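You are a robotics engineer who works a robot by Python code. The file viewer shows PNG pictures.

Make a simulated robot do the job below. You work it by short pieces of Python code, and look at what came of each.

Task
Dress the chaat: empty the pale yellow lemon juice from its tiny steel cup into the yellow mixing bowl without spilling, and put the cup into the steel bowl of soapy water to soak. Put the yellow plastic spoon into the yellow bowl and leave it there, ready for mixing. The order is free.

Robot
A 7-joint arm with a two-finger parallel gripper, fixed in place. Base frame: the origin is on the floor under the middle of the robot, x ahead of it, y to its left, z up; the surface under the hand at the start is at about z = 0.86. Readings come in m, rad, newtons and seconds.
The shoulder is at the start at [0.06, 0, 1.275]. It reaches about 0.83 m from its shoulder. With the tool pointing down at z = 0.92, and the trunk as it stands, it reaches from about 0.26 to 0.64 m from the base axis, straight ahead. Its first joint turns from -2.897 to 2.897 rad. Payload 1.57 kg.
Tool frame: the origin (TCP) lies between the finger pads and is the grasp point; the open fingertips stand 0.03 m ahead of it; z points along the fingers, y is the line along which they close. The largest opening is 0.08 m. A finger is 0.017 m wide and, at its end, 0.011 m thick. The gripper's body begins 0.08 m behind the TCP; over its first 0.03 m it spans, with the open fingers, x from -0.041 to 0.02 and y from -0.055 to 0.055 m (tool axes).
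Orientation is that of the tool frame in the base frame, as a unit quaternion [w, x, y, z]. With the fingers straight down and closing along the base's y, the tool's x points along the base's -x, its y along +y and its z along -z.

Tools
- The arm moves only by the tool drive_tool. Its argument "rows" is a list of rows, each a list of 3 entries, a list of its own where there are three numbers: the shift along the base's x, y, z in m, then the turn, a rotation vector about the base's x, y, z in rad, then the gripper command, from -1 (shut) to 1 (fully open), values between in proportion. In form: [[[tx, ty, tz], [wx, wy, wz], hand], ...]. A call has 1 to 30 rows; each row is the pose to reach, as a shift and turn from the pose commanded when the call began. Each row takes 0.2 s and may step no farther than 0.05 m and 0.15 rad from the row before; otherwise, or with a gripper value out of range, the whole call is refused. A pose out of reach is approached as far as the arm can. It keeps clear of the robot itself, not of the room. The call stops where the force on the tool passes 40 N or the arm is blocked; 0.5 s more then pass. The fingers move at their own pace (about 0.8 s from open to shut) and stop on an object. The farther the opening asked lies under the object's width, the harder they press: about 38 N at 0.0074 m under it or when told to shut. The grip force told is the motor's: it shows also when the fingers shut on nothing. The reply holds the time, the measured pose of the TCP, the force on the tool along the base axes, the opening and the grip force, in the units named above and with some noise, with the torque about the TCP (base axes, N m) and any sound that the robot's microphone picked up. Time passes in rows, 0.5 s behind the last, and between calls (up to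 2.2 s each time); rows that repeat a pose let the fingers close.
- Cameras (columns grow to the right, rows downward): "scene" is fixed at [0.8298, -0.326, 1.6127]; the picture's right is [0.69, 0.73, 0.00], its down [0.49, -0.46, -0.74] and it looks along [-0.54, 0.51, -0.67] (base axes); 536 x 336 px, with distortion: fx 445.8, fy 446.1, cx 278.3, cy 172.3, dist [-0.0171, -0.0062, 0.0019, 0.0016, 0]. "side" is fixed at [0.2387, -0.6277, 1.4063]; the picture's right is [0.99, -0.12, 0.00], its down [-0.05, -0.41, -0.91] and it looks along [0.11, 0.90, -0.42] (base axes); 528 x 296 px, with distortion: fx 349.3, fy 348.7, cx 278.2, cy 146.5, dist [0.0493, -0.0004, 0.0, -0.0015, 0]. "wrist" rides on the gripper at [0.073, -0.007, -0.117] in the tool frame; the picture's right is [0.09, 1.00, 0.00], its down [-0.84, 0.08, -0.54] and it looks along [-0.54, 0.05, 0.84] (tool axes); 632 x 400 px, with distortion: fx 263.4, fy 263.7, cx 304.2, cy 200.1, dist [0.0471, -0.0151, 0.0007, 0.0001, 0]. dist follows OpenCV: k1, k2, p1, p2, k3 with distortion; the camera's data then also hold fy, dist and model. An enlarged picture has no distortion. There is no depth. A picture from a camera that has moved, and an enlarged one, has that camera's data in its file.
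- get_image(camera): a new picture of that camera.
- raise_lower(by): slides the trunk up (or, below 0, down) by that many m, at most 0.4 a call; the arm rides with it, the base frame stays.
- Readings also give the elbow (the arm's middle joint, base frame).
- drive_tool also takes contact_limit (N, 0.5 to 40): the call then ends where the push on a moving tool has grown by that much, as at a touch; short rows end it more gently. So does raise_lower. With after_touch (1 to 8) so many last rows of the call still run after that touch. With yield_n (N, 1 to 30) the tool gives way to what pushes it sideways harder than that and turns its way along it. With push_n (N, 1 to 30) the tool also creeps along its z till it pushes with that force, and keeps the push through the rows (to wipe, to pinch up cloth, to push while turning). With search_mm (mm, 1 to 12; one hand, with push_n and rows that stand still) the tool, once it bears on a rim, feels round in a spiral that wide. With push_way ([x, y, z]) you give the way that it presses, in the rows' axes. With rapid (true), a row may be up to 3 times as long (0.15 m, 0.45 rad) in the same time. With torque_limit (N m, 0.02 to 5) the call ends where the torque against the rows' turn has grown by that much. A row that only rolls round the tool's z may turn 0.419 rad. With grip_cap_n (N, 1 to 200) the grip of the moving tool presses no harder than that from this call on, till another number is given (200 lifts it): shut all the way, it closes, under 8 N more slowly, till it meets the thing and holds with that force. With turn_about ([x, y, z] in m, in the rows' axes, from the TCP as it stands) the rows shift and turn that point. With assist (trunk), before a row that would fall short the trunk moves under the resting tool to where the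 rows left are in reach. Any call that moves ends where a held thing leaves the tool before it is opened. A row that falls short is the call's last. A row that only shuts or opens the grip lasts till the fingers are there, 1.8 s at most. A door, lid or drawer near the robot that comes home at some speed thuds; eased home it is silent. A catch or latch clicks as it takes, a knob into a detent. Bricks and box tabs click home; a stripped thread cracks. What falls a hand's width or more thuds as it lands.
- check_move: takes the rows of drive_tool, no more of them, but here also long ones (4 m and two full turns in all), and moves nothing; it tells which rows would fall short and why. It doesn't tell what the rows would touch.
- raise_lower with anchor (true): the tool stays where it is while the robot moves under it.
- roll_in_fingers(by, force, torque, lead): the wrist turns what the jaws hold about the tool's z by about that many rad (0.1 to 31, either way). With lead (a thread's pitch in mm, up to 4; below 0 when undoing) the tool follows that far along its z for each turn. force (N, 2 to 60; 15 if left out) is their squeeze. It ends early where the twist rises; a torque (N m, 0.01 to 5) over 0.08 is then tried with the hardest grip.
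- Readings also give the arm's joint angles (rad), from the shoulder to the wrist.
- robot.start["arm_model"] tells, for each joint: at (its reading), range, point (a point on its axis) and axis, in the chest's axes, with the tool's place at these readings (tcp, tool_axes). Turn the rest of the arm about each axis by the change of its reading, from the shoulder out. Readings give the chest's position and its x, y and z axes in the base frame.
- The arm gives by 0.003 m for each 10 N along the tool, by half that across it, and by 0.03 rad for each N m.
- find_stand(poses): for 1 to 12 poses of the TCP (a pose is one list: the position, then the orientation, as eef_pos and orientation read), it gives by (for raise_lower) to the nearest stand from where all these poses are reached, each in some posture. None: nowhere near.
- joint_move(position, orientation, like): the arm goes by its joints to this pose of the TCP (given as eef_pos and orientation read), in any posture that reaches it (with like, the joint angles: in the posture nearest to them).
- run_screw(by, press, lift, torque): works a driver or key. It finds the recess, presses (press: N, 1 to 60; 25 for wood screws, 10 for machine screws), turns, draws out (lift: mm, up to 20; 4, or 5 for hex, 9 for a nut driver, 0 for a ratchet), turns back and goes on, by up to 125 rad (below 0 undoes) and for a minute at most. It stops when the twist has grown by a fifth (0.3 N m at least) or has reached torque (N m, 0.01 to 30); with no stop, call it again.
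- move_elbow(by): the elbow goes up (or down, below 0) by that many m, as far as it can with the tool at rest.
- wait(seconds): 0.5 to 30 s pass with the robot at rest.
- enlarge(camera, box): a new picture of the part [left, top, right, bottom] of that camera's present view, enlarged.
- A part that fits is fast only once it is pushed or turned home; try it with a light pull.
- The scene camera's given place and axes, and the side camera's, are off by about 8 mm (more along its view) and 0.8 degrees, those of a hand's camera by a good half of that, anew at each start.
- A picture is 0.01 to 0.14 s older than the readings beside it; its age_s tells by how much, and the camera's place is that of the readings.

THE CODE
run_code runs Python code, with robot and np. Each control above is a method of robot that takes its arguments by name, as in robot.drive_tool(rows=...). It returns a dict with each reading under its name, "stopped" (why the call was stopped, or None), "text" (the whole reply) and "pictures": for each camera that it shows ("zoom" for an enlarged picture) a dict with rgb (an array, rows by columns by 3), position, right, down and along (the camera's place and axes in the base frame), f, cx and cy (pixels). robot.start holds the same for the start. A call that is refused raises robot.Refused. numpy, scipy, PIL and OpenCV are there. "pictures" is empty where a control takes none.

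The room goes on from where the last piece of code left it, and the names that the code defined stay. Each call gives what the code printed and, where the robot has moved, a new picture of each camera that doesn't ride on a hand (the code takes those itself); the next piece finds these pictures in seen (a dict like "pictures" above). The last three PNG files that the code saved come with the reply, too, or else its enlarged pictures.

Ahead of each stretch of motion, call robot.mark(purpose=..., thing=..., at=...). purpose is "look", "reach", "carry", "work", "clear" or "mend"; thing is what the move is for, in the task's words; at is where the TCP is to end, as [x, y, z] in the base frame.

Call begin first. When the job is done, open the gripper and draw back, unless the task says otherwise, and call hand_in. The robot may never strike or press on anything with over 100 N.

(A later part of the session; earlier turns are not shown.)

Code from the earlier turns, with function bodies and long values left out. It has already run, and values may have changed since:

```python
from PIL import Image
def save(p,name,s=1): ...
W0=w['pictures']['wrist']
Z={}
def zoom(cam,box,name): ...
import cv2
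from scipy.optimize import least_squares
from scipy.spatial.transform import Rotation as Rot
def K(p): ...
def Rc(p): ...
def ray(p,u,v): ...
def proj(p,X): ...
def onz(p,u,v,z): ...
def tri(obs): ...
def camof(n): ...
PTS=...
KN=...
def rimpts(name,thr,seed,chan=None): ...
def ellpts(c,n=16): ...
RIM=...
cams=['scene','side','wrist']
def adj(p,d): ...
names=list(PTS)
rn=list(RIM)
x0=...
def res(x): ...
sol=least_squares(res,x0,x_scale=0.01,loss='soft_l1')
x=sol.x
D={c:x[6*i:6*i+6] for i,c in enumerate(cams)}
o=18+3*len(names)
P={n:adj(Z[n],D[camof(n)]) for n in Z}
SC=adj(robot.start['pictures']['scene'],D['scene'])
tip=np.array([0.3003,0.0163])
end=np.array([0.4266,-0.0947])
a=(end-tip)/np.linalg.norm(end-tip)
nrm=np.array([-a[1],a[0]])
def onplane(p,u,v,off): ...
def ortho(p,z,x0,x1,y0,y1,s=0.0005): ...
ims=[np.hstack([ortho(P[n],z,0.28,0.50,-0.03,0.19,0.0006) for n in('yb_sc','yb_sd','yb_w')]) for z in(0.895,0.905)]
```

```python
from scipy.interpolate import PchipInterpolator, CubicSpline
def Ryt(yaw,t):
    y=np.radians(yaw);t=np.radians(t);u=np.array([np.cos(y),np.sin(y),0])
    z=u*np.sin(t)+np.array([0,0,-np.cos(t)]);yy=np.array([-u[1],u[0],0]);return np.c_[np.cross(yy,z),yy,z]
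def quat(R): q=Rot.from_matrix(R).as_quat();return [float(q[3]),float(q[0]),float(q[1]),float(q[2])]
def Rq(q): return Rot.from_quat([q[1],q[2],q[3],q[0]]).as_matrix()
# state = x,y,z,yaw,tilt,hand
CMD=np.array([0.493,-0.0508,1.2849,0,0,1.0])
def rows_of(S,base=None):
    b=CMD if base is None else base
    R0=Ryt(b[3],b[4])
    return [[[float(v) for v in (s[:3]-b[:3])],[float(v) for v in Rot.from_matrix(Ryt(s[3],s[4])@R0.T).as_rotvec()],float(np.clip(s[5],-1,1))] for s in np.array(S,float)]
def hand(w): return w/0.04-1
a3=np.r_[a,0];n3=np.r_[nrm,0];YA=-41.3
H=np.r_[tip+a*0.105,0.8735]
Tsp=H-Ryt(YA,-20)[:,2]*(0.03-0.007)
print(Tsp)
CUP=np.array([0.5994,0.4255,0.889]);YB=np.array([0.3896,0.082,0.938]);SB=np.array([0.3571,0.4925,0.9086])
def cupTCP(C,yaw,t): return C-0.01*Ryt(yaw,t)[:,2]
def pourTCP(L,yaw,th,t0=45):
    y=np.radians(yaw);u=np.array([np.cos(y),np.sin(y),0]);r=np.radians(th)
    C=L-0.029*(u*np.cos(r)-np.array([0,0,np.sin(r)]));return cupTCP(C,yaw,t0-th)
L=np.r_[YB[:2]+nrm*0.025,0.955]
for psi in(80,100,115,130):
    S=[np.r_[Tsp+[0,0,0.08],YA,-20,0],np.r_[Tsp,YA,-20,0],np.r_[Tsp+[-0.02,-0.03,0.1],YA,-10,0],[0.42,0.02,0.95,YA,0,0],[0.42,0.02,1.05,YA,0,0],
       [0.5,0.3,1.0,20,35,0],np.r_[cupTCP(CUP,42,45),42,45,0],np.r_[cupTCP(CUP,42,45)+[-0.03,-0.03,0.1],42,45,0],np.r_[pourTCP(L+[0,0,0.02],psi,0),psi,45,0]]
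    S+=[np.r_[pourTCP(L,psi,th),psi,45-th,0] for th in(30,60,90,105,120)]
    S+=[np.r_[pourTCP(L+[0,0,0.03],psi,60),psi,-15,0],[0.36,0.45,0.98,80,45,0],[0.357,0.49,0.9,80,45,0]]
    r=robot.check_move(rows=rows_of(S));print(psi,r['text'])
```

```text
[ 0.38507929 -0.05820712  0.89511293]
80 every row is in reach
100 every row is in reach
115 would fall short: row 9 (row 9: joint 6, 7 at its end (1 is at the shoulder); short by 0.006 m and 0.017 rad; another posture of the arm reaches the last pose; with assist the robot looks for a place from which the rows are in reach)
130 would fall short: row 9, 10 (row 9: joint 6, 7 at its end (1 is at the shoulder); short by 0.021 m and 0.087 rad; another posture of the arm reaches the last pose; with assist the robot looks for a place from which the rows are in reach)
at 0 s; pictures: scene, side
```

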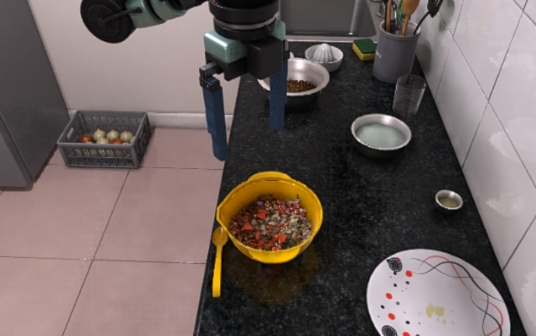

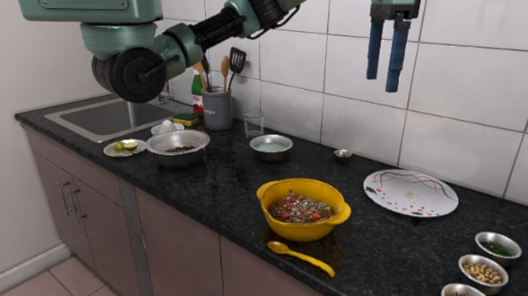

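```python
def path(W,v=0.04,w=0.12,base=None,ease=(True,True),n=None):
    b=CMD if base is None else base
    W=np.vstack([b,np.array(W,float)])
    def dist(A,B):
        ang=Rot.from_matrix(Ryt(B[3],B[4])@Ryt(A[3],A[4]).T).magnitude()
        return max(np.linalg.norm(B[:3]-A[:3])/v,ang/w,1e-4)
    s=np.r_[0,np.cumsum([dist(W[i],W[i+1]) for i in range(len(W)-1)])]
    f=PchipInterpolator(s,W);ss=np.linspace(0,s[-1],300);F=f(ss)
    l=np.r_[0,np.cumsum([dist(F[i],F[i+1]) for i in range(299)])]
    N=n or int(np.ceil(l[-1]+0.9*ease[0]+0.9*ease[1]))
    sp=np.ones(N)
    if ease[0]: sp[:2]*=np.array([0.35,0.75])[:N]
    if ease[1]: sp[-2:]*=np.array([0.75,0.35])[-N:]
    tt=np.cumsum(sp)/sp.sum()*l[-1]
    return f(np.interp(tt,l,ss))
LAST=None
def go(S,**kw):
    global CMD,LAST
    S=np.array(S,float)
    r=robot.drive_tool(rows=rows_of(S),**kw);LAST=r
    if r['stopped'] is None: CMD=S[-1].copy()
    else:
        R=Rq(r['orientation']);yaw=np.degrees(np.arctan2(-R[0,1],R[1,1]));u=np.array([np.cos(np.radians(yaw)),np.sin(np.radians(yaw)),0])
        CMD=np.r_[r['eef_pos'],yaw,np.degrees(np.arctan2(R[:,2]@u,-R[2,2])),S[-1][5]]
    print(r['text']);return r
def chk(S): print(len(S),robot.check_move(rows=rows_of(S))['text'])
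zs=Ryt(YA,-20)[:,2]
pre=Tsp-zs*0.075
S=path([np.r_[0.45,-0.075,1.10,-28,-10,hand(0.045)],np.r_[pre,YA,-20,hand(0.032)]])
print(S.round(3));c=robot.check_move(rows=rows_of(S));print(c['text'])
if 'every row' in c['text']:
    robot.mark(purpose='reach',thing='yellow plastic spoon',at=[float(v) for v in Tsp])
    go(S)
    W1=robot.get_image(camera='wrist')['pictures']['wrist'];save(W1,'w1.png',2)
```

```text
[[ 4.9100e-01 -5.3000e-02  1.2730e+00 -2.1250e+00 -5.1800e-01  9.2900e-01]
 [ 4.8600e-01 -5.8000e-02  1.2470e+00 -6.6470e+00 -1.7230e+00  7.8000e-01]
 [ 4.7800e-01 -6.5000e-02  1.2120e+00 -1.2406e+01 -3.4830e+00  5.9300e-01]
 [ 4.7000e-01 -7.0000e-02  1.1770e+00 -1.7769e+01 -5.3880e+00  4.2300e-01]
 [ 4.6100e-01 -7.3000e-02  1.1420e+00 -2.2708e+01 -7.4240e+00  2.7400e-01]
 [ 4.5200e-01 -7.5000e-02  1.1070e+00 -2.7188e+01 -9.5720e+00  1.4700e-01]
 [ 4.4200e-01 -7.5000e-02  1.0720e+00 -3.1228e+01 -1.1854e+01  4.0000e-02]
 [ 4.3100e-01 -7.5000e-02  1.0370e+00 -3.4906e+01 -1.4326e+01 -5.5000e-02]
 [ 4.1800e-01 -7.5000e-02  1.0030e+00 -3.8189e+01 -1.6957e+01 -1.3500e-01]
 [ 4.0900e-01 -7.5000e-02  9.7700e-01 -4.0370e+01 -1.9017e+01 -1.8200e-01]
 [ 4.0400e-01 -7.5000e-02  9.6600e-01 -4.1300e+01 -2.0000e+01 -2.0000e-01]]
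every row is in reach
time: 3.0
eef_pos: [0.4011, -0.0743, 0.9653]
orientation: [-0.162, 0.349, 0.921, 0.063]
contact_force: [0.6, 0.7, -0.7]
wrist_torque: [-0.01, -0.03, -0.02]
grip_width: 0.032
gripper_force: 0.0
joint angles: [-0.557, 1.531, 1.848, 1.747, -1.639, -1.618, -0.468]
elbow: [0.3288, 0.1342, 1.2556]
joints allow a turn about the tool's z of: [3.316, -2.618]
trunk travel left (down, up): [-0.65, 0.34]
chest position: [0.0007, 0.001, 1.2775]
chest axes: [[1.0, 0.0, 0.0], [0.0, 1.0, -0.0001], [0.0, 0.0001, 1.0]]
at 3 s; pictures: scene, side, w1.png
```

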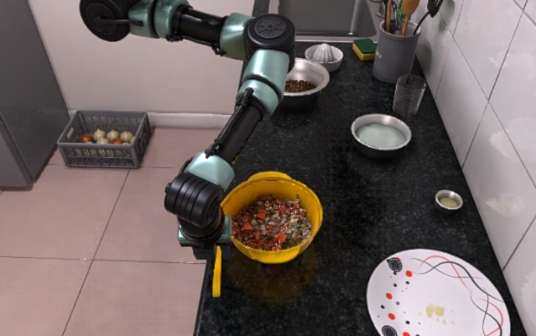

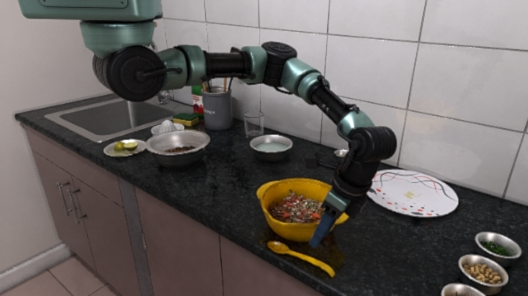

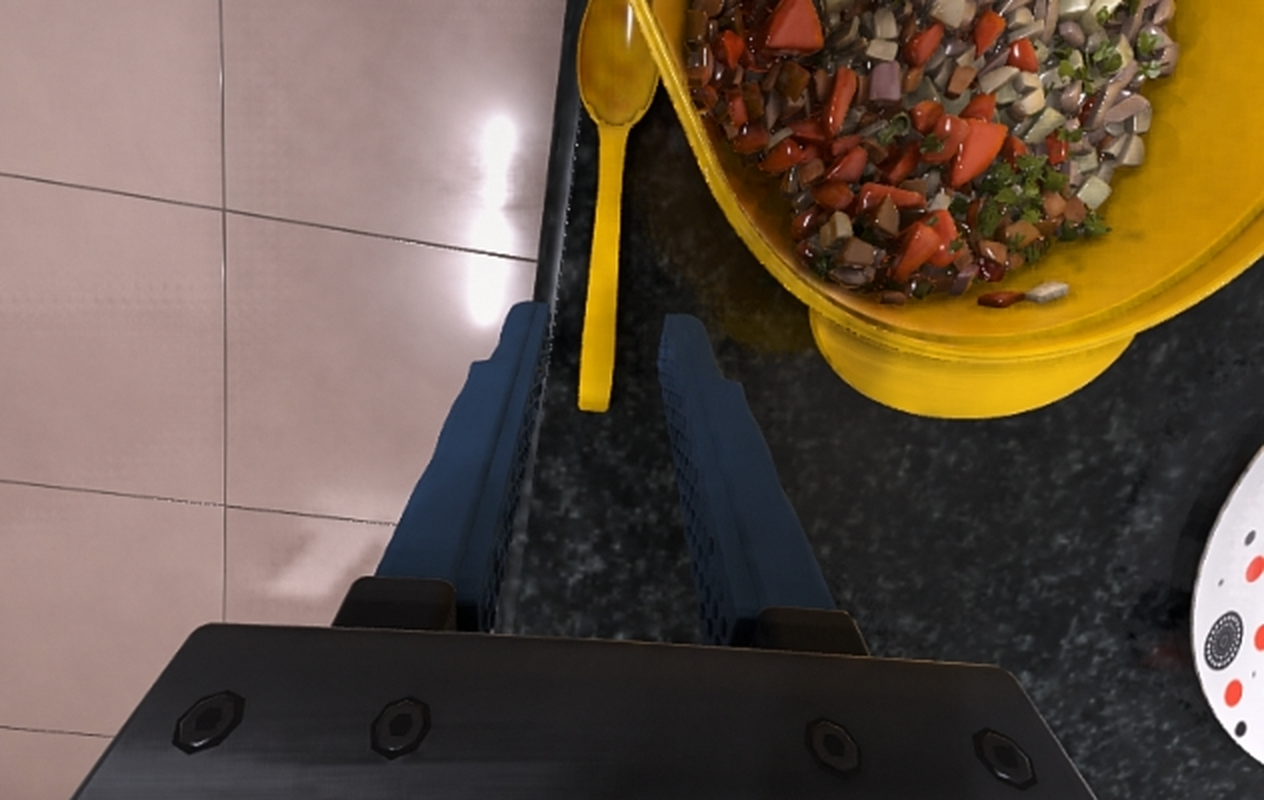

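```python
Rt0=Ryt(0,0)
dW=np.r_[Rt0.T@D['wrist'][:3],Rt0.T@D['wrist'][3:]]
def wadj(p):
    # tool axes from camera axes
    Ct=Rt0.T@Rc(W0).T
    R=Rc(p).T@np.linalg.inv(Ct)
    return adj(p,np.r_[R@dW[:3],R@dW[3:]])
r=robot.get_image(camera='wrist');print({k:v for k,v in r.items() if k!='pictures'})
W1=r['pictures']['wrist'];A1=wadj(W1);print(W1['position'],CMD)
print('end',tri([(A1,593/2-.25,410/2-.25),(P['sp_sc'],254,301),(P['sp_sd'],450,249)]))
print('neck',tri([(A1,614/2-.25,125/2-.25),(P['sp_sc'],266.5,114),(P['sp_sd'],190,110)]))
print('flower',proj(A1,[0.6941,0.0788,0.8762])*2+.5,(1222,640))
print('bh1',proj(A1,[0.4906,0.0613,0.9347])*2+.5,(1136,333))
for u,v in[(608,200),(603,260),(599,330)]:
    X=onz(A1,u/2-.25,v/2-.25,0.875);print(X.round(4),((X[:2]-tip)@np.c_[a,nrm]).round(4))
im=cv2.resize(W1['rgb'],None,fx=2,fy=2,interpolation=cv2.INTER_CUBIC)
th=np.linspace(0,2*np.pi,60)
for u,v in proj(A1,YB+0.1022*np.c_[np.cos(th),np.sin(th),0*th]): cv2.circle(im,(int(u*2),int(v*2)),2,(0,0,255),-1)
Rt=Ryt(YA,-20)
for T,col in((Tsp,(0,255,0)),(np.array(LAST['eef_pos']),(255,0,255))):
  for sy in(-1,1):
    for X in[(0.0085,sy*0.016,0.03),(-0.0085,sy*0.016,0.03),(0.0085,sy*0.027,0.03)]:
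        u,v=proj(A1,T+Rt@X)[0];cv2.circle(im,(int(u*2),int(v*2)),2,col,-1)
Image.fromarray(im).save('w1.png')
```

```text
{'stopped': None, 'text': 'taken', 'taken': ''}
[ 0.3758 -0.0597  1.1001] [  0.40435035  -0.07513716   0.96558988 -41.3        -20.
  -0.2       ]
end (array([ 0.42605996, -0.09488162,  0.86195305]), [0.0008, 0.0001, 0.0007])
neck (array([ 0.34065427, -0.01999529,  0.8699307 ]), [0.002, 0.0006, 0.0014])
flower [[1231.13110234  646.29073654]] (1222, 640)
bh1 [[1143.14632659  332.89359681]] (1136, 333)
[ 0.3593 -0.038   0.875 ] [ 0.0802 -0.0019]
[ 0.376  -0.0529  0.875 ] [ 0.1026 -0.002 ]
[ 0.3972 -0.0707  0.875 ] [ 0.1302 -0.0014]
at 3 s; pictures: w1.png
```

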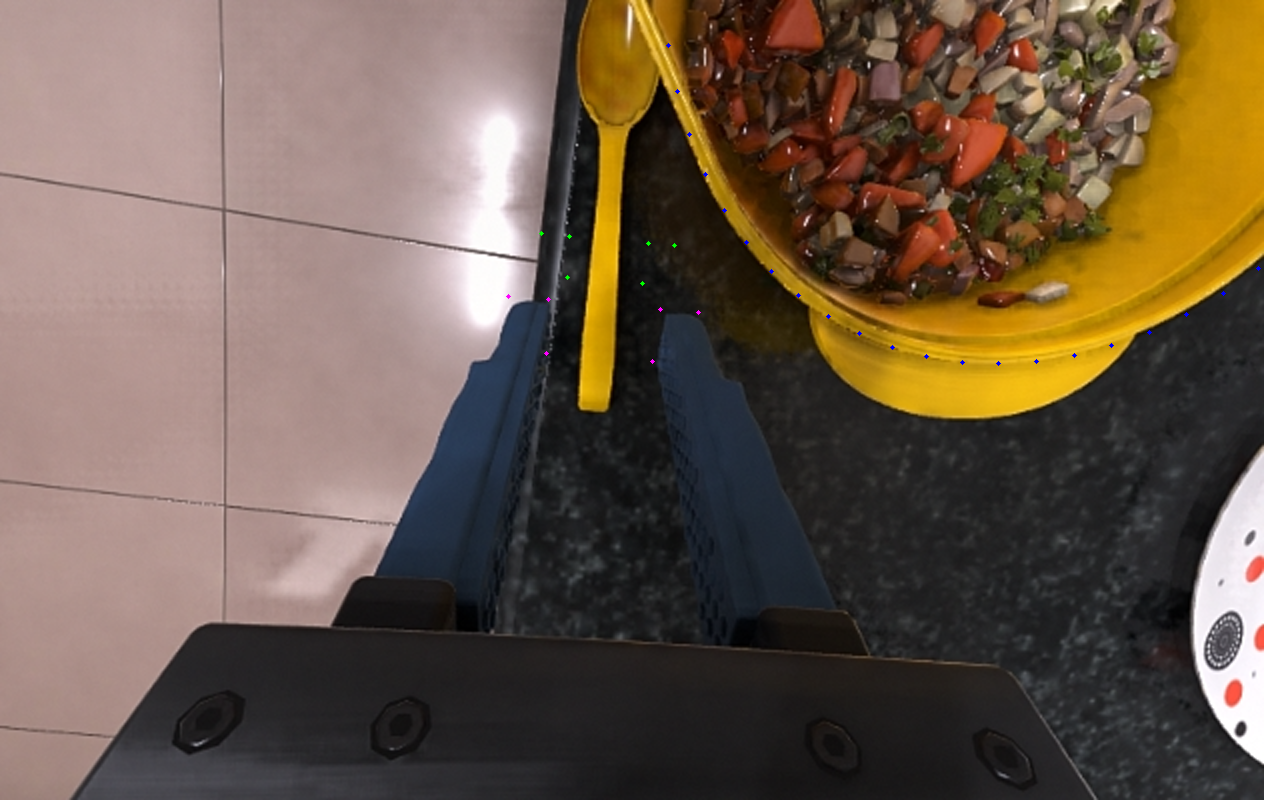

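```python
robot.mark(purpose='reach',thing='yellow plastic spoon',at=[float(v) for v in Tsp])
S=path([np.r_[Tsp,YA,-20,hand(0.028)]],v=0.02)
S=np.vstack([S,np.r_[Tsp,YA,-20,-1]])
go(S,grip_cap_n=20)
W2=robot.get_image(camera='wrist')['pictures']['wrist'];save(W2,'w2.png',2)
zoom('side',[258,215,364,290],'g_sd')
```

```text
time: 5.7
eef_pos: [0.387, -0.0576, 0.895]
orientation: [-0.163, 0.349, 0.921, 0.063]
contact_force: [-0.1, -0.4, -0.2]
wrist_torque: [0.02, 0.01, -0.01]
grip_width: 0.0104
gripper_force: 18.3
joint angles: [-0.586, 1.438, 1.979, 1.74, -1.522, -1.508, -0.463]
elbow: [0.3198, 0.1432, 1.2244]
joints allow a turn about the tool's z of: [3.316, -2.618]
trunk travel left (down, up): [-0.65, 0.34]
chest position: [0.0006, -0.0003, 1.2733]
chest axes: [[1.0, 0.0, 0.0], [0.0, 1.0, 0.0], [0.0, 0.0, 1.0]]
g_sd (296, 528, 3) {'position': array([ 0.2387, -0.6277,  1.4063]), 'right': array([ 0.9923, -0.1241,  0.    ]), 'down': array([-0.0519, -0.4149, -0.9084]), 'along': array([ 0.1127,  0.9014, -0.4181]), 'f': 1393.3, 'cx': 133.5, 'cy': -272.7, 'age_s': 0.033}
at 6 s; pictures: scene, side, w2.png, g_sd.png
```

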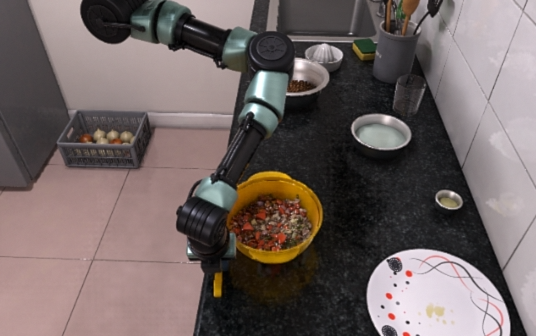

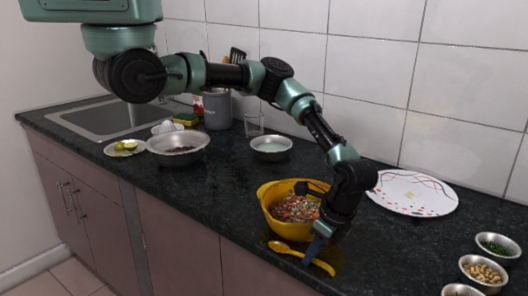

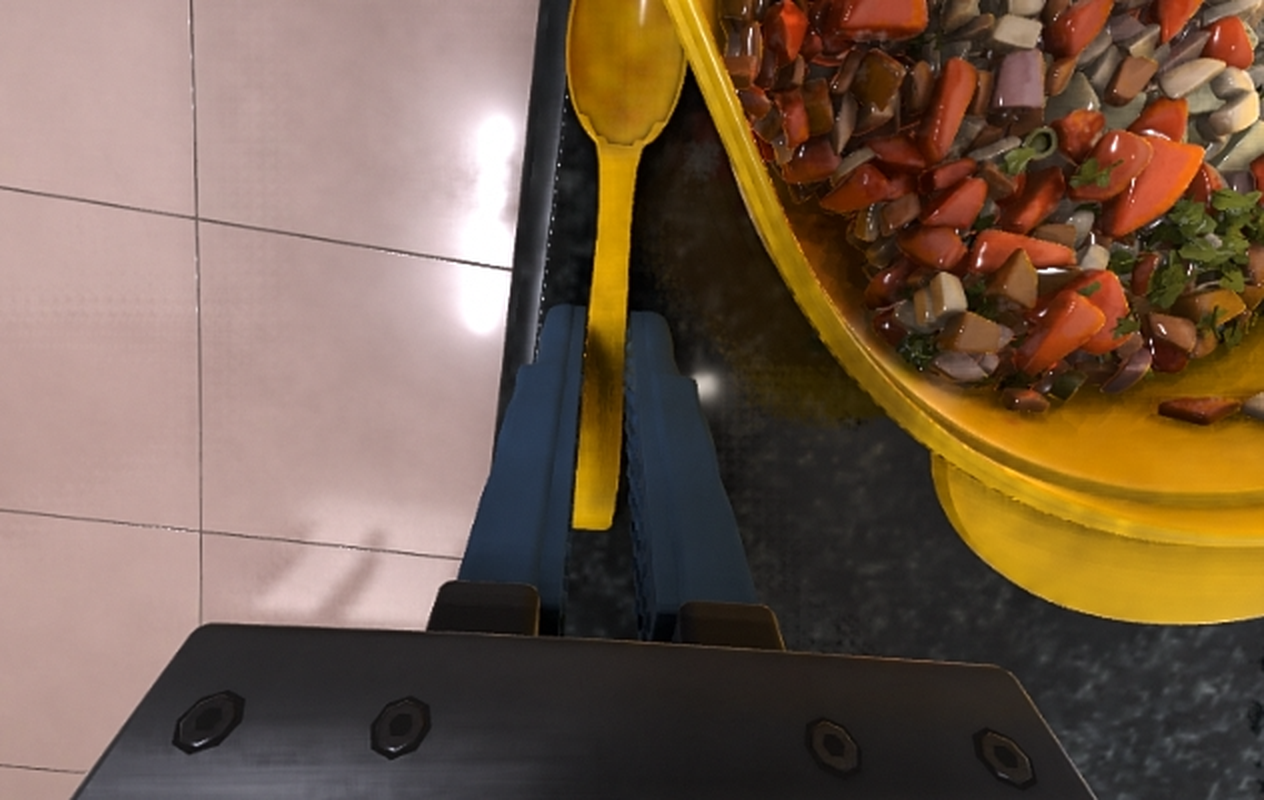

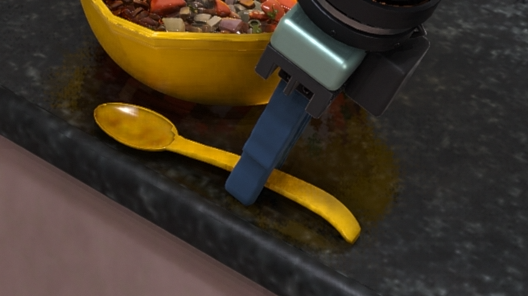

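```python
Tg=np.array(LAST['eef_pos']);Rg=Ryt(YA,-20)
prof={'tip':(0,0.867),'hb':(0.012,0.863),'hb2':(0.027,0.861),'u14':(0.14,0.8725),'end':(0.168,0.862)}
off=(Tg[:2]-tip)@nrm
SPT={k:Rg.T@(np.r_[tip+a*s+nrm*off,z]-Tg) for k,(s,z) in prof.items()}
rimP=np.r_[YB[:2]+a*0.096-nrm*0.025,0.938]
Tpl=rimP-Ryt(YA,0)@SPT['u14'];print(Tpl,{k:(Tpl+Ryt(YA,0)@v).round(4) for k,v in SPT.items()})
up=np.array([0,0,1.])
Wp=[np.r_[Tsp-n3*0.016+a3*0.006+up*0.022,YA,-20,-1],
    np.r_[Tsp-n3*0.032+a3*0.012+up*0.07,YA,-20,-1],
    np.r_[Tsp-n3*0.012+a3*0.008+up*0.115,YA,-19,-1],
    np.r_[Tpl-n3*0.03+up*0.075,YA,-12,-1],
    np.r_[Tpl+up*0.04,YA,-4,-1],
    np.r_[Tpl+up*0.012,YA,0,-1]]
S=path(Wp,v=0.025,w=0.1)
for s in S:
    R=Ryt(s[3],s[4]);print(s[:5].round(3),[ (k,round(float(np.hypot(*(s[:3]+R@SPT[k]-YB)[:2])),3),round(float((s[:3]+R@SPT[k])[2]),3)) for k in('tip','hb2','u14','end')])
chk(S)
```

```text
[0.42100804 0.02111235 0.95021923] {'tip': array([0.3478, 0.0855, 0.8849]), 'hb': array([0.3573, 0.0771, 0.8853]), 'hb2': array([0.3684, 0.0674, 0.8885]), 'u14': array([ 4.452e-01, -2.000e-04,  9.380e-01]), 'end': array([ 0.4677, -0.0199,  0.9377])}
[  0.383  -0.063   0.901 -41.3   -20.   ] [('tip', 0.116, 0.873), ('hb2', 0.114, 0.867), ('u14', 0.163, 0.879), ('end', 0.184, 0.868)]
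[  0.379  -0.073   0.915 -41.3   -20.   ] [('tip', 0.125, 0.887), ('hb2', 0.123, 0.881), ('u14', 0.173, 0.892), ('end', 0.193, 0.882)]
[  0.376  -0.083   0.936 -41.3   -20.   ] [('tip', 0.134, 0.908), ('hb2', 0.133, 0.902), ('u14', 0.182, 0.913), ('end', 0.202, 0.903)]
[  0.373  -0.09    0.958 -41.3   -20.   ] [('tip', 0.14, 0.93), ('hb2', 0.14, 0.924), ('u14', 0.189, 0.935), ('end', 0.209, 0.925)]
[  0.374  -0.088   0.98  -41.3   -19.885] [('tip', 0.138, 0.952), ('hb2', 0.138, 0.946), ('u14', 0.187, 0.958), ('end', 0.207, 0.947)]
[  0.38   -0.08    1.001 -41.3   -19.43 ] [('tip', 0.129, 0.972), ('hb2', 0.129, 0.966), ('u14', 0.179, 0.979), ('end', 0.2, 0.969)]
[  0.386  -0.063   1.015 -41.3   -18.337] [('tip', 0.113, 0.983), ('hb2', 0.111, 0.978), ('u14', 0.163, 0.993), ('end', 0.185, 0.983)]
[ 3.9100e-01 -4.1000e-02  1.0200e+00 -4.1300e+01 -1.6604e+01] [('tip', 0.096, 0.986), ('hb2', 0.092, 0.981), ('u14', 0.143, 0.999), ('end', 0.166, 0.991)]
[ 3.9600e-01 -1.8000e-02  1.0240e+00 -4.1300e+01 -1.4418e+01] [('tip', 0.082, 0.985), ('hb2', 0.073, 0.982), ('u14', 0.122, 1.004), ('end', 0.147, 0.996)]
[ 4.0400e-01  3.0000e-03  1.0240e+00 -4.1300e+01 -1.1102e+01] [('tip', 0.068, 0.979), ('hb2', 0.053, 0.977), ('u14', 0.105, 1.006), ('end', 0.131, 1.0)]
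[ 4.150e-01  1.600e-02  1.009e+00 -4.130e+01 -7.406e+00] [('tip', 0.053, 0.957), ('hb2', 0.036, 0.957), ('u14', 0.099, 0.993), ('end', 0.127, 0.988)]
[ 4.210e-01  2.100e-02  9.880e-01 -4.130e+01 -3.562e+00] [('tip', 0.045, 0.929), ('hb2', 0.027, 0.93), ('u14', 0.098, 0.973), ('end', 0.127, 0.971)]
[ 4.210e-01  2.100e-02  9.700e-01 -4.130e+01 -1.013e+00] [('tip', 0.043, 0.907), ('hb2', 0.026, 0.91), ('u14', 0.099, 0.958), ('end', 0.128, 0.957)]
[ 4.21e-01  2.10e-02  9.62e-01 -4.13e+01  0.00e+00] [('tip', 0.042, 0.897), ('hb2', 0.026, 0.901), ('u14', 0.099, 0.95), ('end', 0.128, 0.95)]
14 every row is in reach
at 6 s; pictures: scene, side
```

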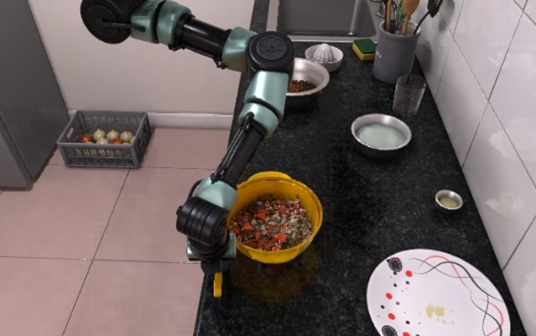

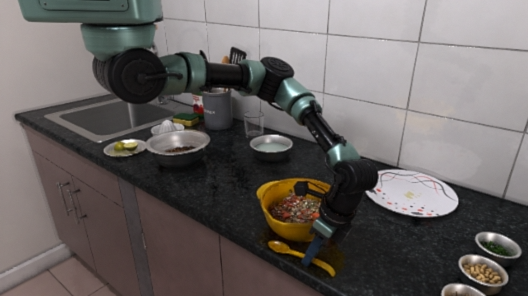

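```python
robot.mark(purpose='carry',thing='yellow plastic spoon',at=[float(v) for v in Tpl])
go(S)
W3=robot.get_image(camera='wrist')['pictures']['wrist'];save(W3,'w3.png',2)
zoom('side',[250,165,365,250],'g_sd');zoom('scene',[200,170,340,275],'g_sc')
```

```text
time: 9.0
eef_pos: [0.4197, 0.0183, 0.9633]
orientation: [-0.001, 0.353, 0.936, 0.0]
contact_force: [0.2, 1.3, -0.5]
wrist_torque: [0.01, 0.04, 0.0]
grip_width: 0.0104
gripper_force: 18.4
joint angles: [-1.056, 1.515, 1.819, 2.016, -1.414, -1.375, -0.26]
elbow: [0.2323, 0.2464, 1.2536]
joints allow a turn about the tool's z of: [3.142, -2.793]
trunk travel left (down, up): [-0.65, 0.34]
chest position: [0.0001, -0.001, 1.2761]
chest axes: [[1.0, 0.0, -0.0001], [0.0, 1.0, 0.0001], [0.0001, -0.0001, 1.0]]
g_sd (296, 528, 3) {'position': array([ 0.2387, -0.6277,  1.4063]), 'right': array([ 0.9923, -0.1241,  0.    ]), 'down': array([-0.0519, -0.4149, -0.9084]), 'along': array([ 0.1127,  0.9014, -0.4181]), 'f': 1221.6, 'cx': 161.8, 'cy': -64.8, 'age_s': 0.034}
g_sc (332, 536, 3) {'position': array([ 0.8298, -0.326 ,  1.6127]), 'right': array([0.6887, 0.7251, 0.    ]), 'down': array([ 0.4888, -0.4643, -0.7386]), 'along': array([-0.5355,  0.5086, -0.6742]), 'f': 1408.9, 'cx': 294.5, 'cy': 7.2, 'age_s': 0.045}
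at 9 s; pictures: scene, side, w3.png, g_sd.png, g_sc.png
```

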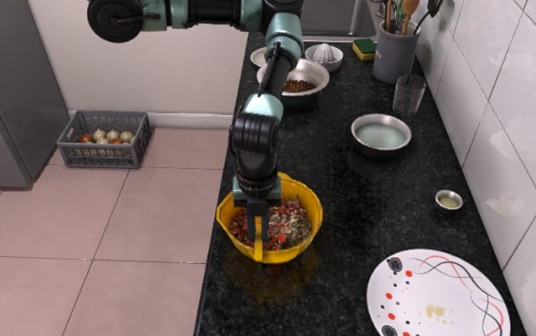

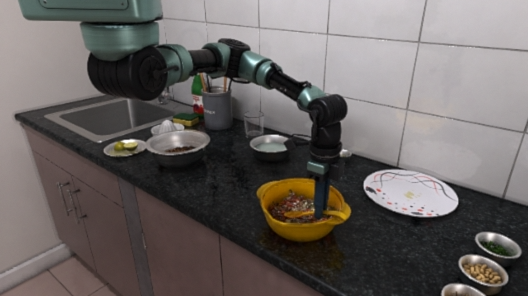

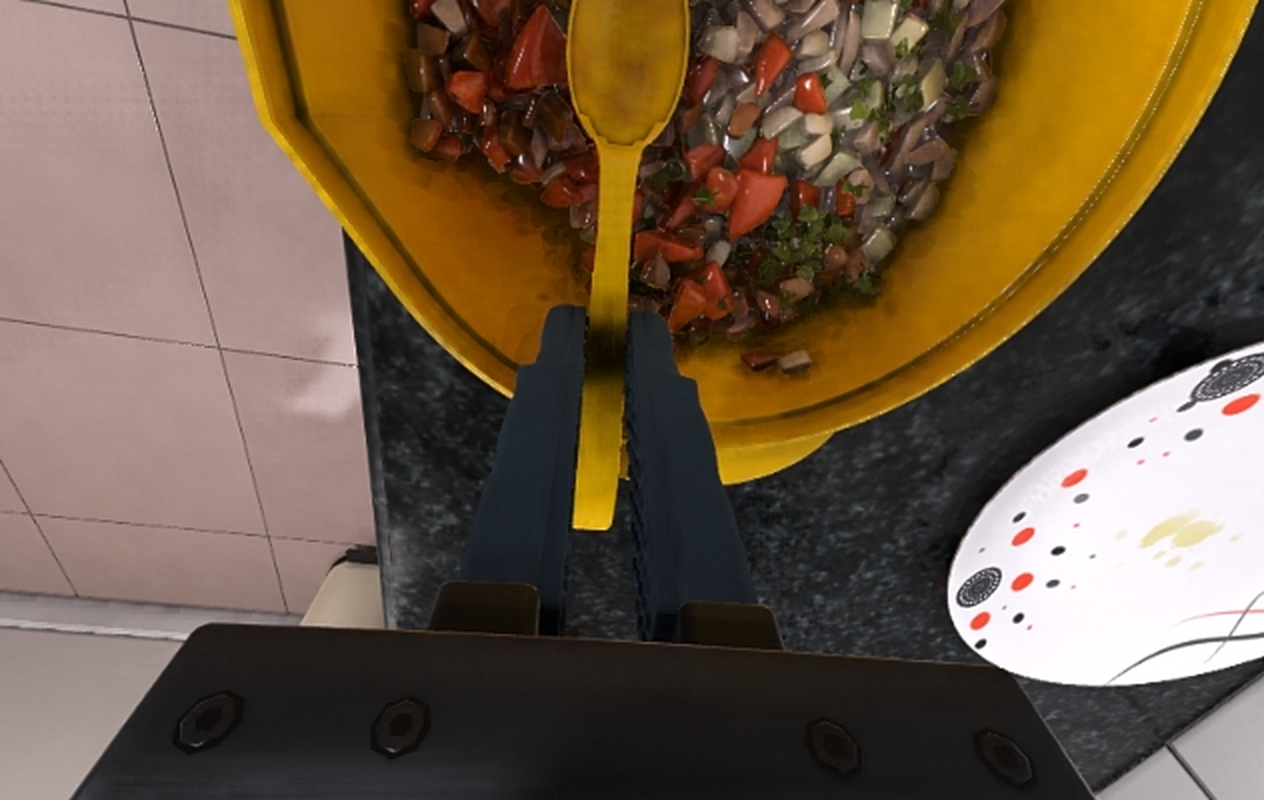

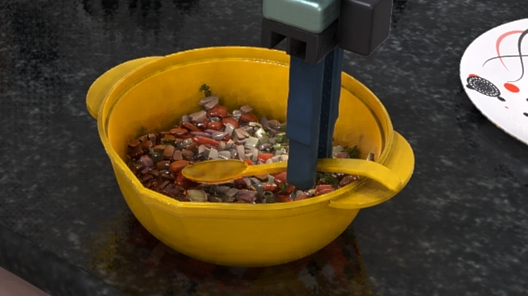

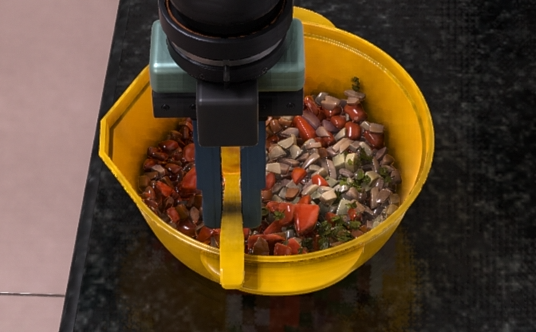

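```python
S=[np.r_[Tpl+up*d,YA,0,-1] for d in(0.008,0.004,0.0015,-0.001)]
go(S,contact_limit=2.0)
W3=robot.get_image(camera='wrist')['pictures']['wrist'];save(W3,'w3.png',2)
zoom('side',[270,190,360,240],'g_sd')
```

```text
time: 10.4
eef_pos: [0.4204, 0.019, 0.9536]
orientation: [-0.002, 0.353, 0.936, 0.0]
contact_force: [0.3, -0.2, 1.3]
wrist_torque: [0.03, 0.05, 0.03]
grip_width: 0.0104
gripper_force: 18.7
joint angles: [-1.051, 1.496, 1.838, 2.002, -1.391, -1.365, -0.257]
elbow: [0.2337, 0.2457, 1.2454]
joints allow a turn about the tool's z of: [3.142, -2.793]
trunk travel left (down, up): [-0.651, 0.339]
chest position: [-0.0001, -0.0009, 1.276]
chest axes: [[1.0, 0.0, 0.0002], [0.0, 1.0, 0.0], [-0.0002, 0.0, 1.0]]
stopped in row 4: the force on the tool changed by as much as was asked; the commanded pose now lies on the row's line, as far along as the tool got
g_sd (296, 528, 3) {'position': array([ 0.2387, -0.6277,  1.4063]), 'right': array([ 0.9923, -0.1241,  0.    ]), 'down': array([-0.0519, -0.4149, -0.9084]), 'along': array([ 0.1127,  0.9014, -0.4181]), 'f': 2052.0, 'cx': 48.2, 'cy': -253.7, 'age_s': 0.033}
at 11 s; pictures: scene, side, w3.png, g_sd.png
```

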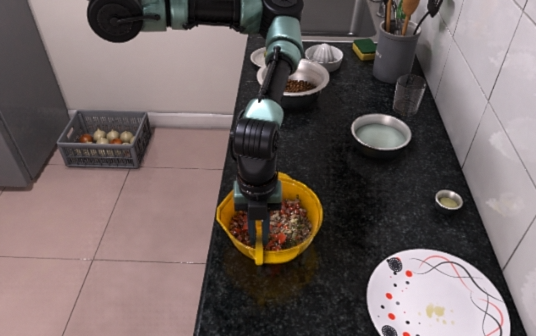

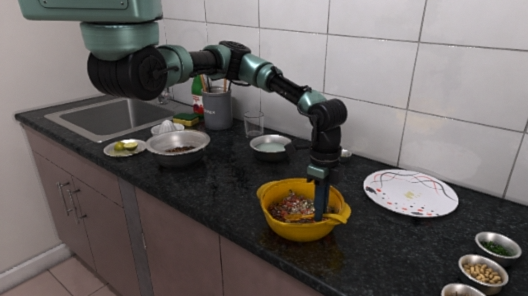

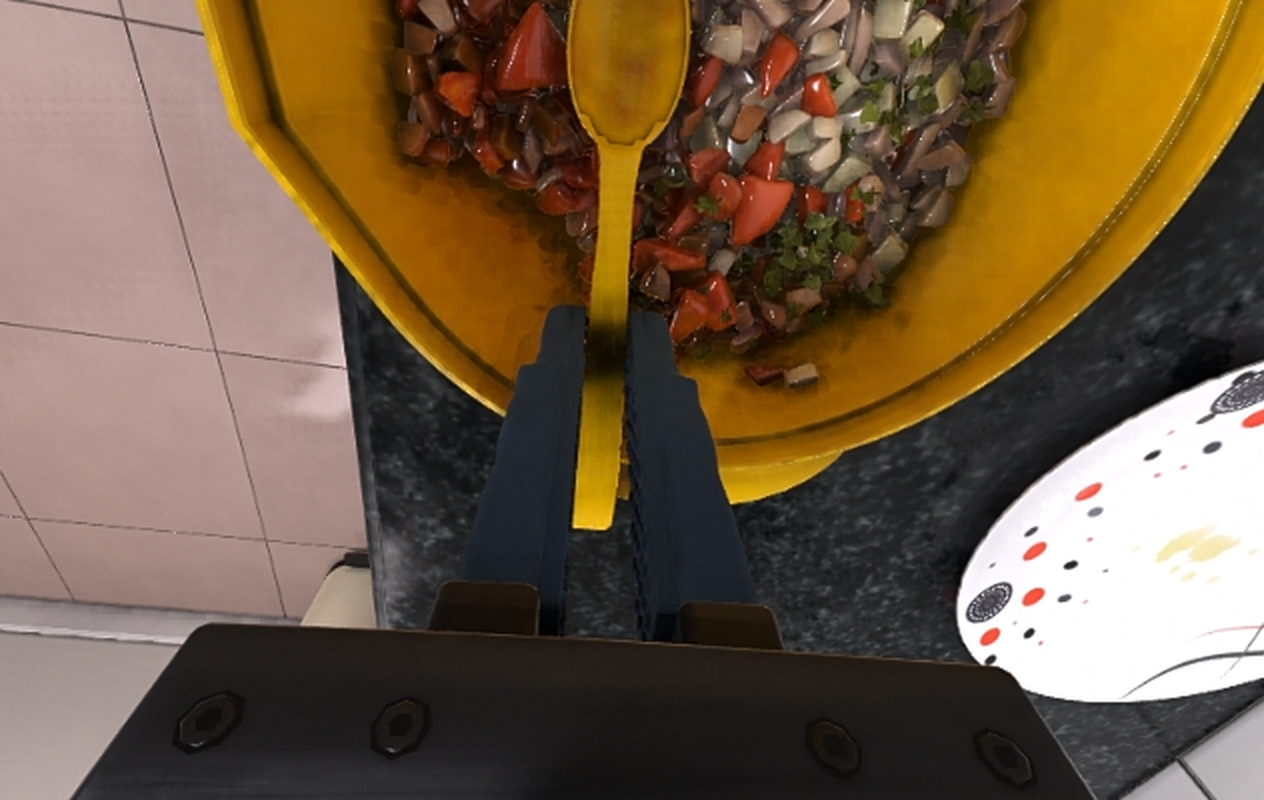

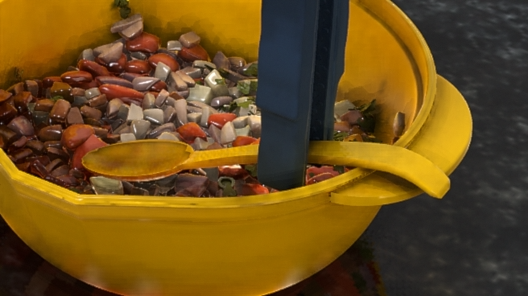

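```python
CMD=np.r_[Tpl[:2],0.953,YA,0,-1]
p0=CMD[:3].copy()
robot.mark(purpose='clear',thing='yellow plastic spoon',at=[float(v) for v in p0+[0.004,0.015,0.075]])
S=[np.r_[p0,YA,0,hand(0.022)],np.r_[p0+up*0.008,YA,0,hand(0.022)],np.r_[p0+up*0.028,YA,0,hand(0.023)],np.r_[p0+[0.001,0.004,0.055],YA+1,1,hand(0.028)],np.r_[p0+[0.004,0.015,0.075],YA+4,3,hand(0.036)]]
go(S)
W3=robot.get_image(camera='wrist')['pictures']['wrist'];save(W3,'w3.png',2)
zoom('side',[250,165,365,250],'g_sd')
```

```text
time: 13.0
eef_pos: [0.4234, 0.0349, 1.0264]
orientation: [0.026, 0.32, 0.947, -0.009]
contact_force: [0.5, 0.1, 0.2]
wrist_torque: [0.01, -0.01, 0.01]
grip_width: 0.036
gripper_force: 0.0
joint angles: [-1.154, 1.581, 1.665, 2.073, -1.522, -1.429, -0.269]
elbow: [0.2077, 0.2619, 1.28]
joints allow a turn about the tool's z of: [3.142, -2.793]
trunk travel left (down, up): [-0.651, 0.339]
chest position: [0.0003, -0.0008, 1.2778]
chest axes: [[1.0, 0.0, -0.0001], [0.0, 1.0, 0.0001], [0.0001, -0.0001, 1.0]]
g_sd (296, 528, 3) {'position': array([ 0.2387, -0.6277,  1.4063]), 'right': array([ 0.9923, -0.1241,  0.    ]), 'down': array([-0.0519, -0.4149, -0.9084]), 'along': array([ 0.1127,  0.9014, -0.4181]), 'f': 1221.6, 'cx': 161.8, 'cy': -64.8, 'age_s': 0.035}
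at 13 s; pictures: scene, side, w3.png, g_sd.png
```

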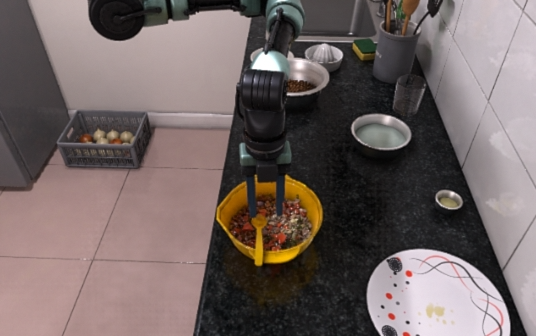

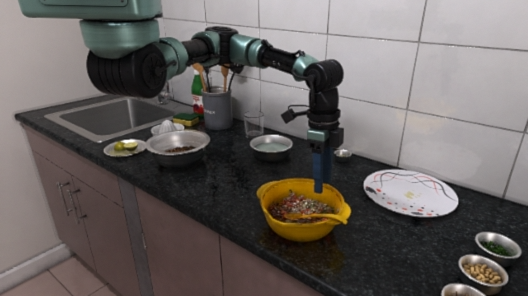

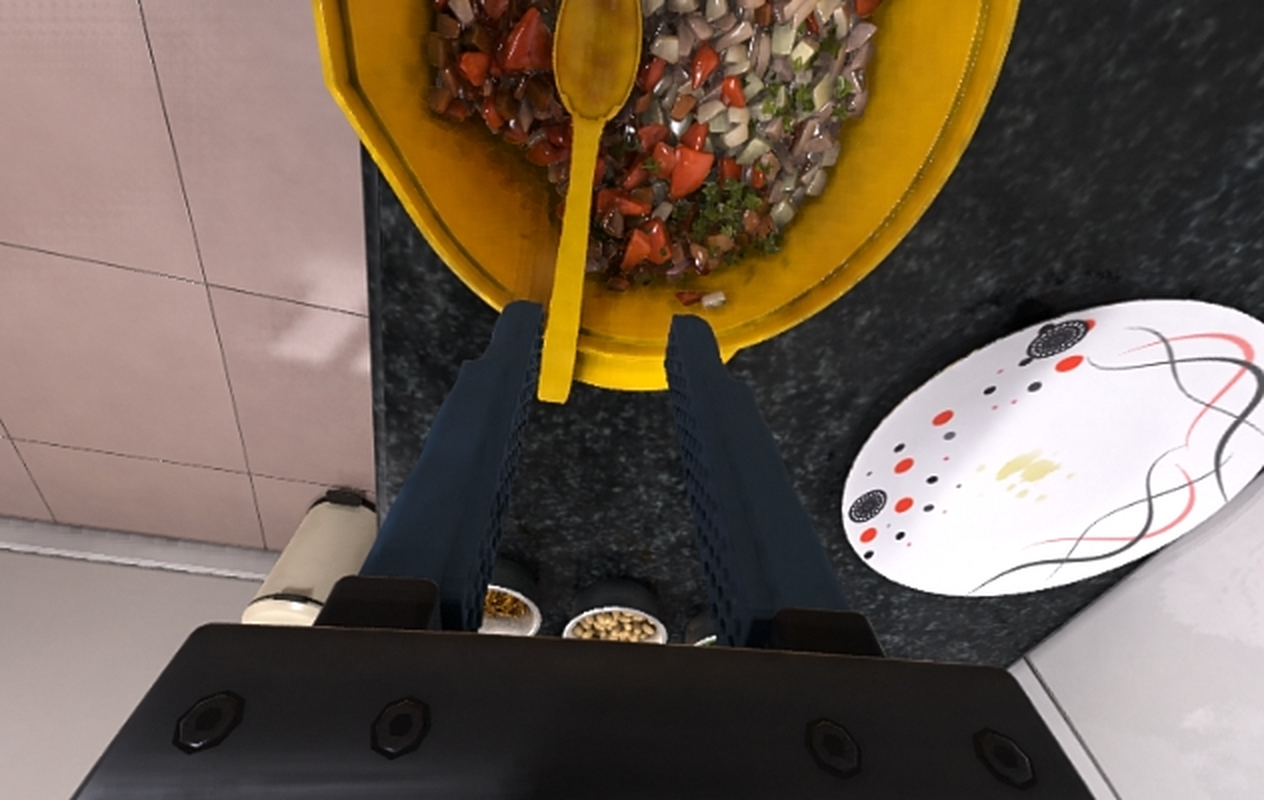

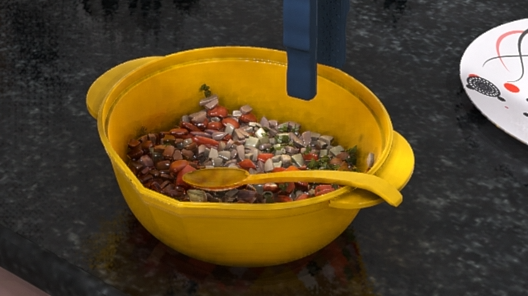

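```python
YC=45;T0=45
Tc=cupTCP(CUP,YC,T0);zc=Ryt(YC,T0)[:,2]
pre=Tc-zc*0.07
S=path([np.r_[0.47,0.2,1.035,5,24,0.6],np.r_[pre-zc*0.05,40,43,1],np.r_[pre,YC,T0,1]],v=0.04,w=0.13)
for s in S:
    R=Ryt(s[3],s[4]);print(s.round(3).tolist(),'cam',(s[:3]+R@[0.073,0,-0.117]).round(3))
c=robot.check_move(rows=rows_of(S));print(c['text'])
if 'every row' in c['text']:
    robot.mark(purpose='reach',thing='tiny steel cup of lemon juice',at=[float(v) for v in Tc])
    go(S)
    W4=robot.get_image(camera='wrist')['pictures']['wrist'];save(W4,'w4.png',2)
    u,v=proj(wadj(W4),CUP)[0];print(u,v)
    zoom('wrist',[int(u-90),int(v-55),int(u+90),int(v+58)],'c4_w')
```

```text
[0.427, 0.044, 1.029, -34.98, 4.098, -0.056] cam [0.36  0.091 1.141]
[0.43, 0.062, 1.031, -30.018, 6.47, 0.037] cam [0.356 0.105 1.139]
[0.436, 0.087, 1.033, -23.418, 9.668, 0.156] cam [0.352 0.123 1.136]
[0.443, 0.112, 1.034, -16.839, 12.907, 0.269] cam [0.35  0.14  1.132]
[0.45, 0.137, 1.035, -10.279, 16.185, 0.376] cam [0.349 0.156 1.127]
[0.458, 0.164, 1.035, -3.738, 19.5, 0.476] cam [0.351 0.171 1.121]
[0.467, 0.191, 1.035, 2.785, 22.852, 0.57] cam [0.354 0.185 1.114]
[0.476, 0.218, 1.034, 9.269, 26.276, 0.659] cam [0.36  0.199 1.107]
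[0.485, 0.247, 1.029, 15.678, 29.84, 0.749] cam [0.368 0.214 1.095]
[0.495, 0.276, 1.022, 22.055, 33.461, 0.837] cam [0.379 0.229 1.079]
[0.506, 0.305, 1.011, 28.443, 37.063, 0.916] cam [0.393 0.244 1.06 ]
[0.52, 0.336, 0.996, 34.897, 40.545, 0.978] cam [0.412 0.261 1.038]
[0.538, 0.365, 0.977, 40.928, 43.398, 1.0] cam [0.437 0.278 1.012]
[0.552, 0.38, 0.956, 43.851, 44.581, 1.0] cam [0.456 0.287 0.988]
[0.559, 0.386, 0.946, 45.0, 45.0, 1.0] cam [0.464 0.29  0.977]
every row is in reach
time: 16.8
eef_pos: [0.5608, 0.386, 0.9453]
orientation: [0.355, -0.353, 0.853, 0.147]
contact_force: [-0.1, -0.2, 0.3]
wrist_torque: [-0.02, 0.01, -0.02]
grip_width: 0.08
gripper_force: 0.1
joint angles: [-1.34, 1.206, 1.684, 1.361, -0.513, -0.949, -1.155]
elbow: [0.1526, 0.2655, 1.165]
joints allow a turn about the tool's z of: [4.887, -2.618]
trunk travel left (down, up): [-0.651, 0.339]
chest position: [-0.0005, 0.0002, 1.276]
chest axes: [[1.0, 0.0, -0.0001], [0.0, 1.0, 0.0], [0.0001, 0.0, 1.0]]
302.21409233409076 135.4429493280383
c4_w (396, 632, 3) {'position': array([0.4687, 0.2865, 0.9767]), 'right': array([-0.7497,  0.6586, -0.0656]), 'down': array([0.0901, 0.1997, 0.9758]), 'along': array([ 0.6557,  0.7255, -0.209 ]), 'f': 929.7, 'cx': 323.6, 'cy': 420.4, 'age_s': 0.038}
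at 17 s; pictures: scene, side, w4.png, c4_w.png
```

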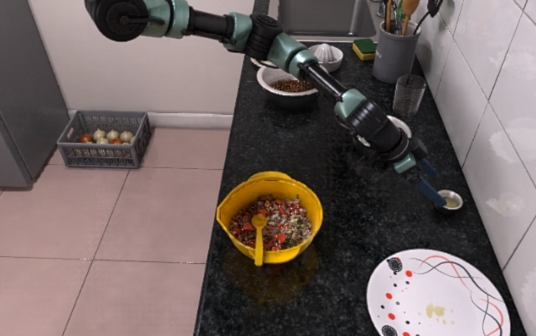

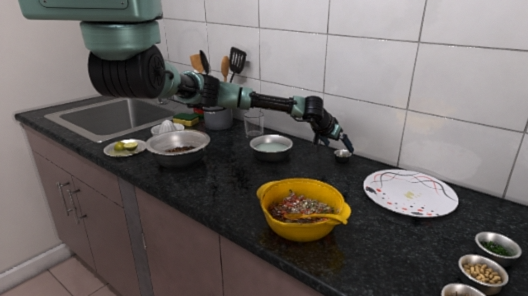

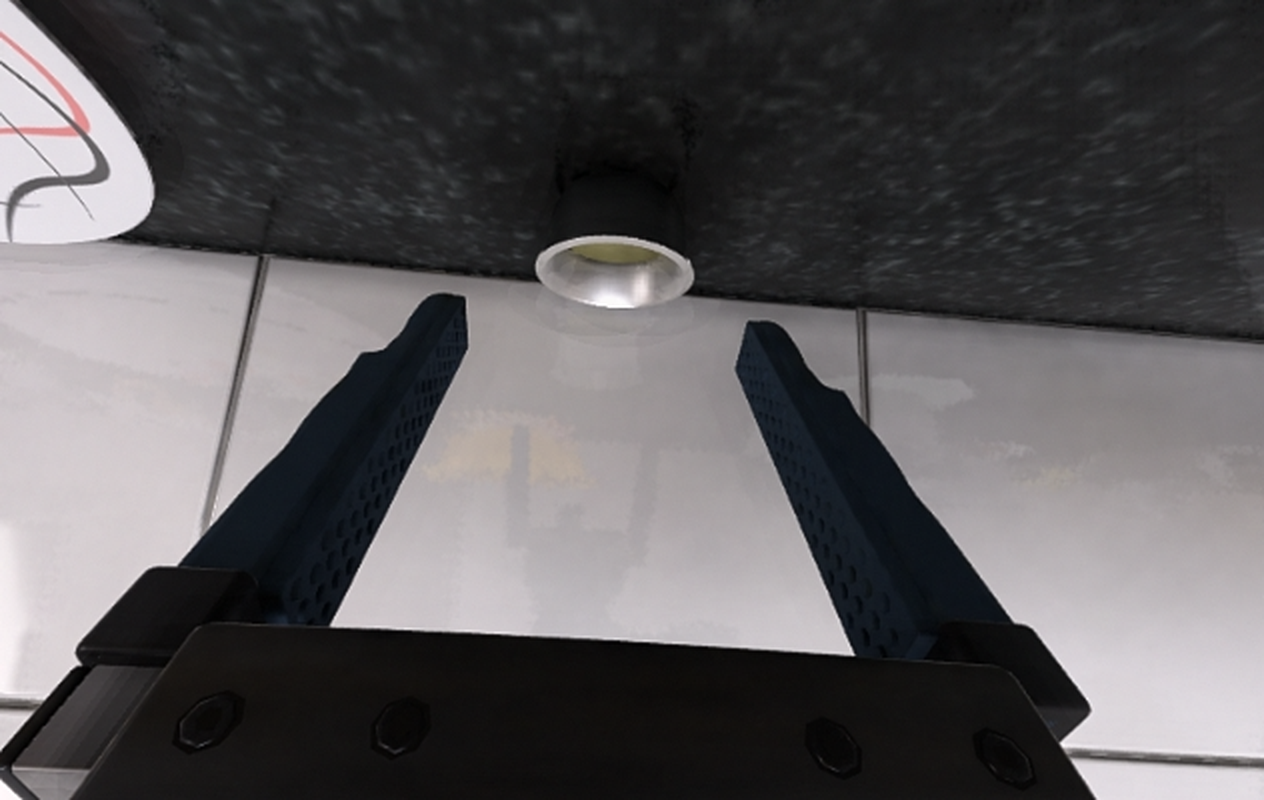

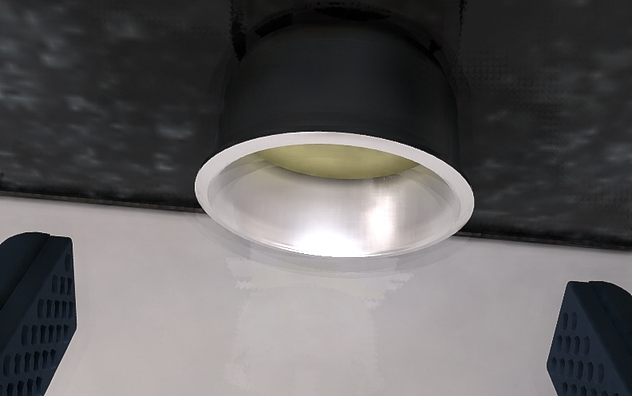

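```python
C4=wadj(Z['c4_w'])
pts=np.array([(195,186),(205,163),(250,140),(320,131),(390,139),(450,164),(474,201),(463,227),(410,251),(345,257),(270,248),(215,221)])
def rr(c,R=None,views=None):
    r=[]
    th=np.linspace(0,2*np.pi,720)
    for p,pp in views:
        uv=proj(p,c[:3]+(R or c[3])*np.c_[np.cos(th),np.sin(th),0*th])
        for q in pp:
            d=np.linalg.norm(uv-q,axis=1);i=d.argmin();t=uv[(i+1)%719]-uv[i-1];t/=np.linalg.norm(t);r.append((q-uv[i])@[-t[1],t[0]])
    return np.array(r)
s=least_squares(rr,CUP,args=(0.0292,[(C4,pts)]),x_scale=0.001,diff_step=1e-4);print('wrist only',s.x.round(4),s.fun.std())
s=least_squares(rr,np.r_[CUP,0.029],args=(None,[(C4,pts)]+[(P[n],q) for n,q in RIM['cup']]),x_scale=0.001,diff_step=1e-4);print('all',s.x.round(4),s.fun.std())
s=least_squares(rr,np.r_[CUP,0.029],args=(None,[(C4,pts),(P['cup_sc'],RIM['cup'][0][1])]),x_scale=0.001,diff_step=1e-4);print('w+sc',s.x.round(4),s.fun.std())
Tn=np.array(LAST['eef_pos']);Rn=Rq(LAST['orientation'])
for X in[(0.0085,-0.04,0.03),(-0.0085,-0.04,0.03),(0.0085,0.04,0.03),(-0.0085,0.04,0.03)]: print(proj(C4,Tn+Rn@X).round(1))
print('wall',[onz(C4,u,v,0.861).round(4) for u,v in[(0,195),(631,250)]])
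zoom('scene',[400,150,480,220],'c4_sc');zoom('side',[305,120,370,170],'c4_sd')
for n in('c4_sc','c4_sd'):
    p=adj(Z[n],D[camof(n)]);im=np.clip((p['rgb']/255.)**0.6*255,0,255).astype(np.uint8);im=cv2.resize(im,None,fx=2,fy=2,interpolation=cv2.INTER_CUBIC)
    for sx in(-1,1):
        for yy in(-0.051,-0.04,0.04,0.051):
            u,v=proj(p,Tn+Rn@[sx*0.0085,yy,0.03])[0];cv2.circle(im,(int(u*2),int(v*2)),2,(255,0,0),-1)
    Image.fromarray(im).save(n+'.png')
```

```text
wrist only [0.596  0.4274 0.8915] 0.7160442599430905
all [0.599  0.4269 0.8893 0.0293] 5.006733407682379
w+sc [0.5984 0.4283 0.8895 0.0294] 5.224378639141282
[[ 66.3 227.4]]
[[ 72.1 322.1]]
[[556.3 269.5]]
[[534.4 359.6]]
wall [array([0.7186, 0.4159, 0.861 ]), array([0.5846, 0.5499, 0.861 ])]
c4_sc (332, 536, 3) {'position': array([ 0.8298, -0.326 ,  1.6127]), 'right': array([0.6887, 0.7251, 0.    ]), 'down': array([ 0.4888, -0.4643, -0.7386]), 'along': array([-0.5355,  0.5086, -0.6742]), 'f': 2109.1, 'cx': -498.1, 'cy': 106.6, 'age_s': 0.023}
c4_sd (296, 528, 3) {'position': array([ 0.2387, -0.6277,  1.4063]), 'right': array([ 0.9923, -0.1241,  0.    ]), 'down': array([-0.0519, -0.4149, -0.9084]), 'along': array([ 0.1127,  0.9014, -0.4181]), 'f': 2066.0, 'cx': -86.3, 'cy': 157.0, 'age_s': 0.045}
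at 17 s; pictures: c4_sc.png, c4_sd.png
```

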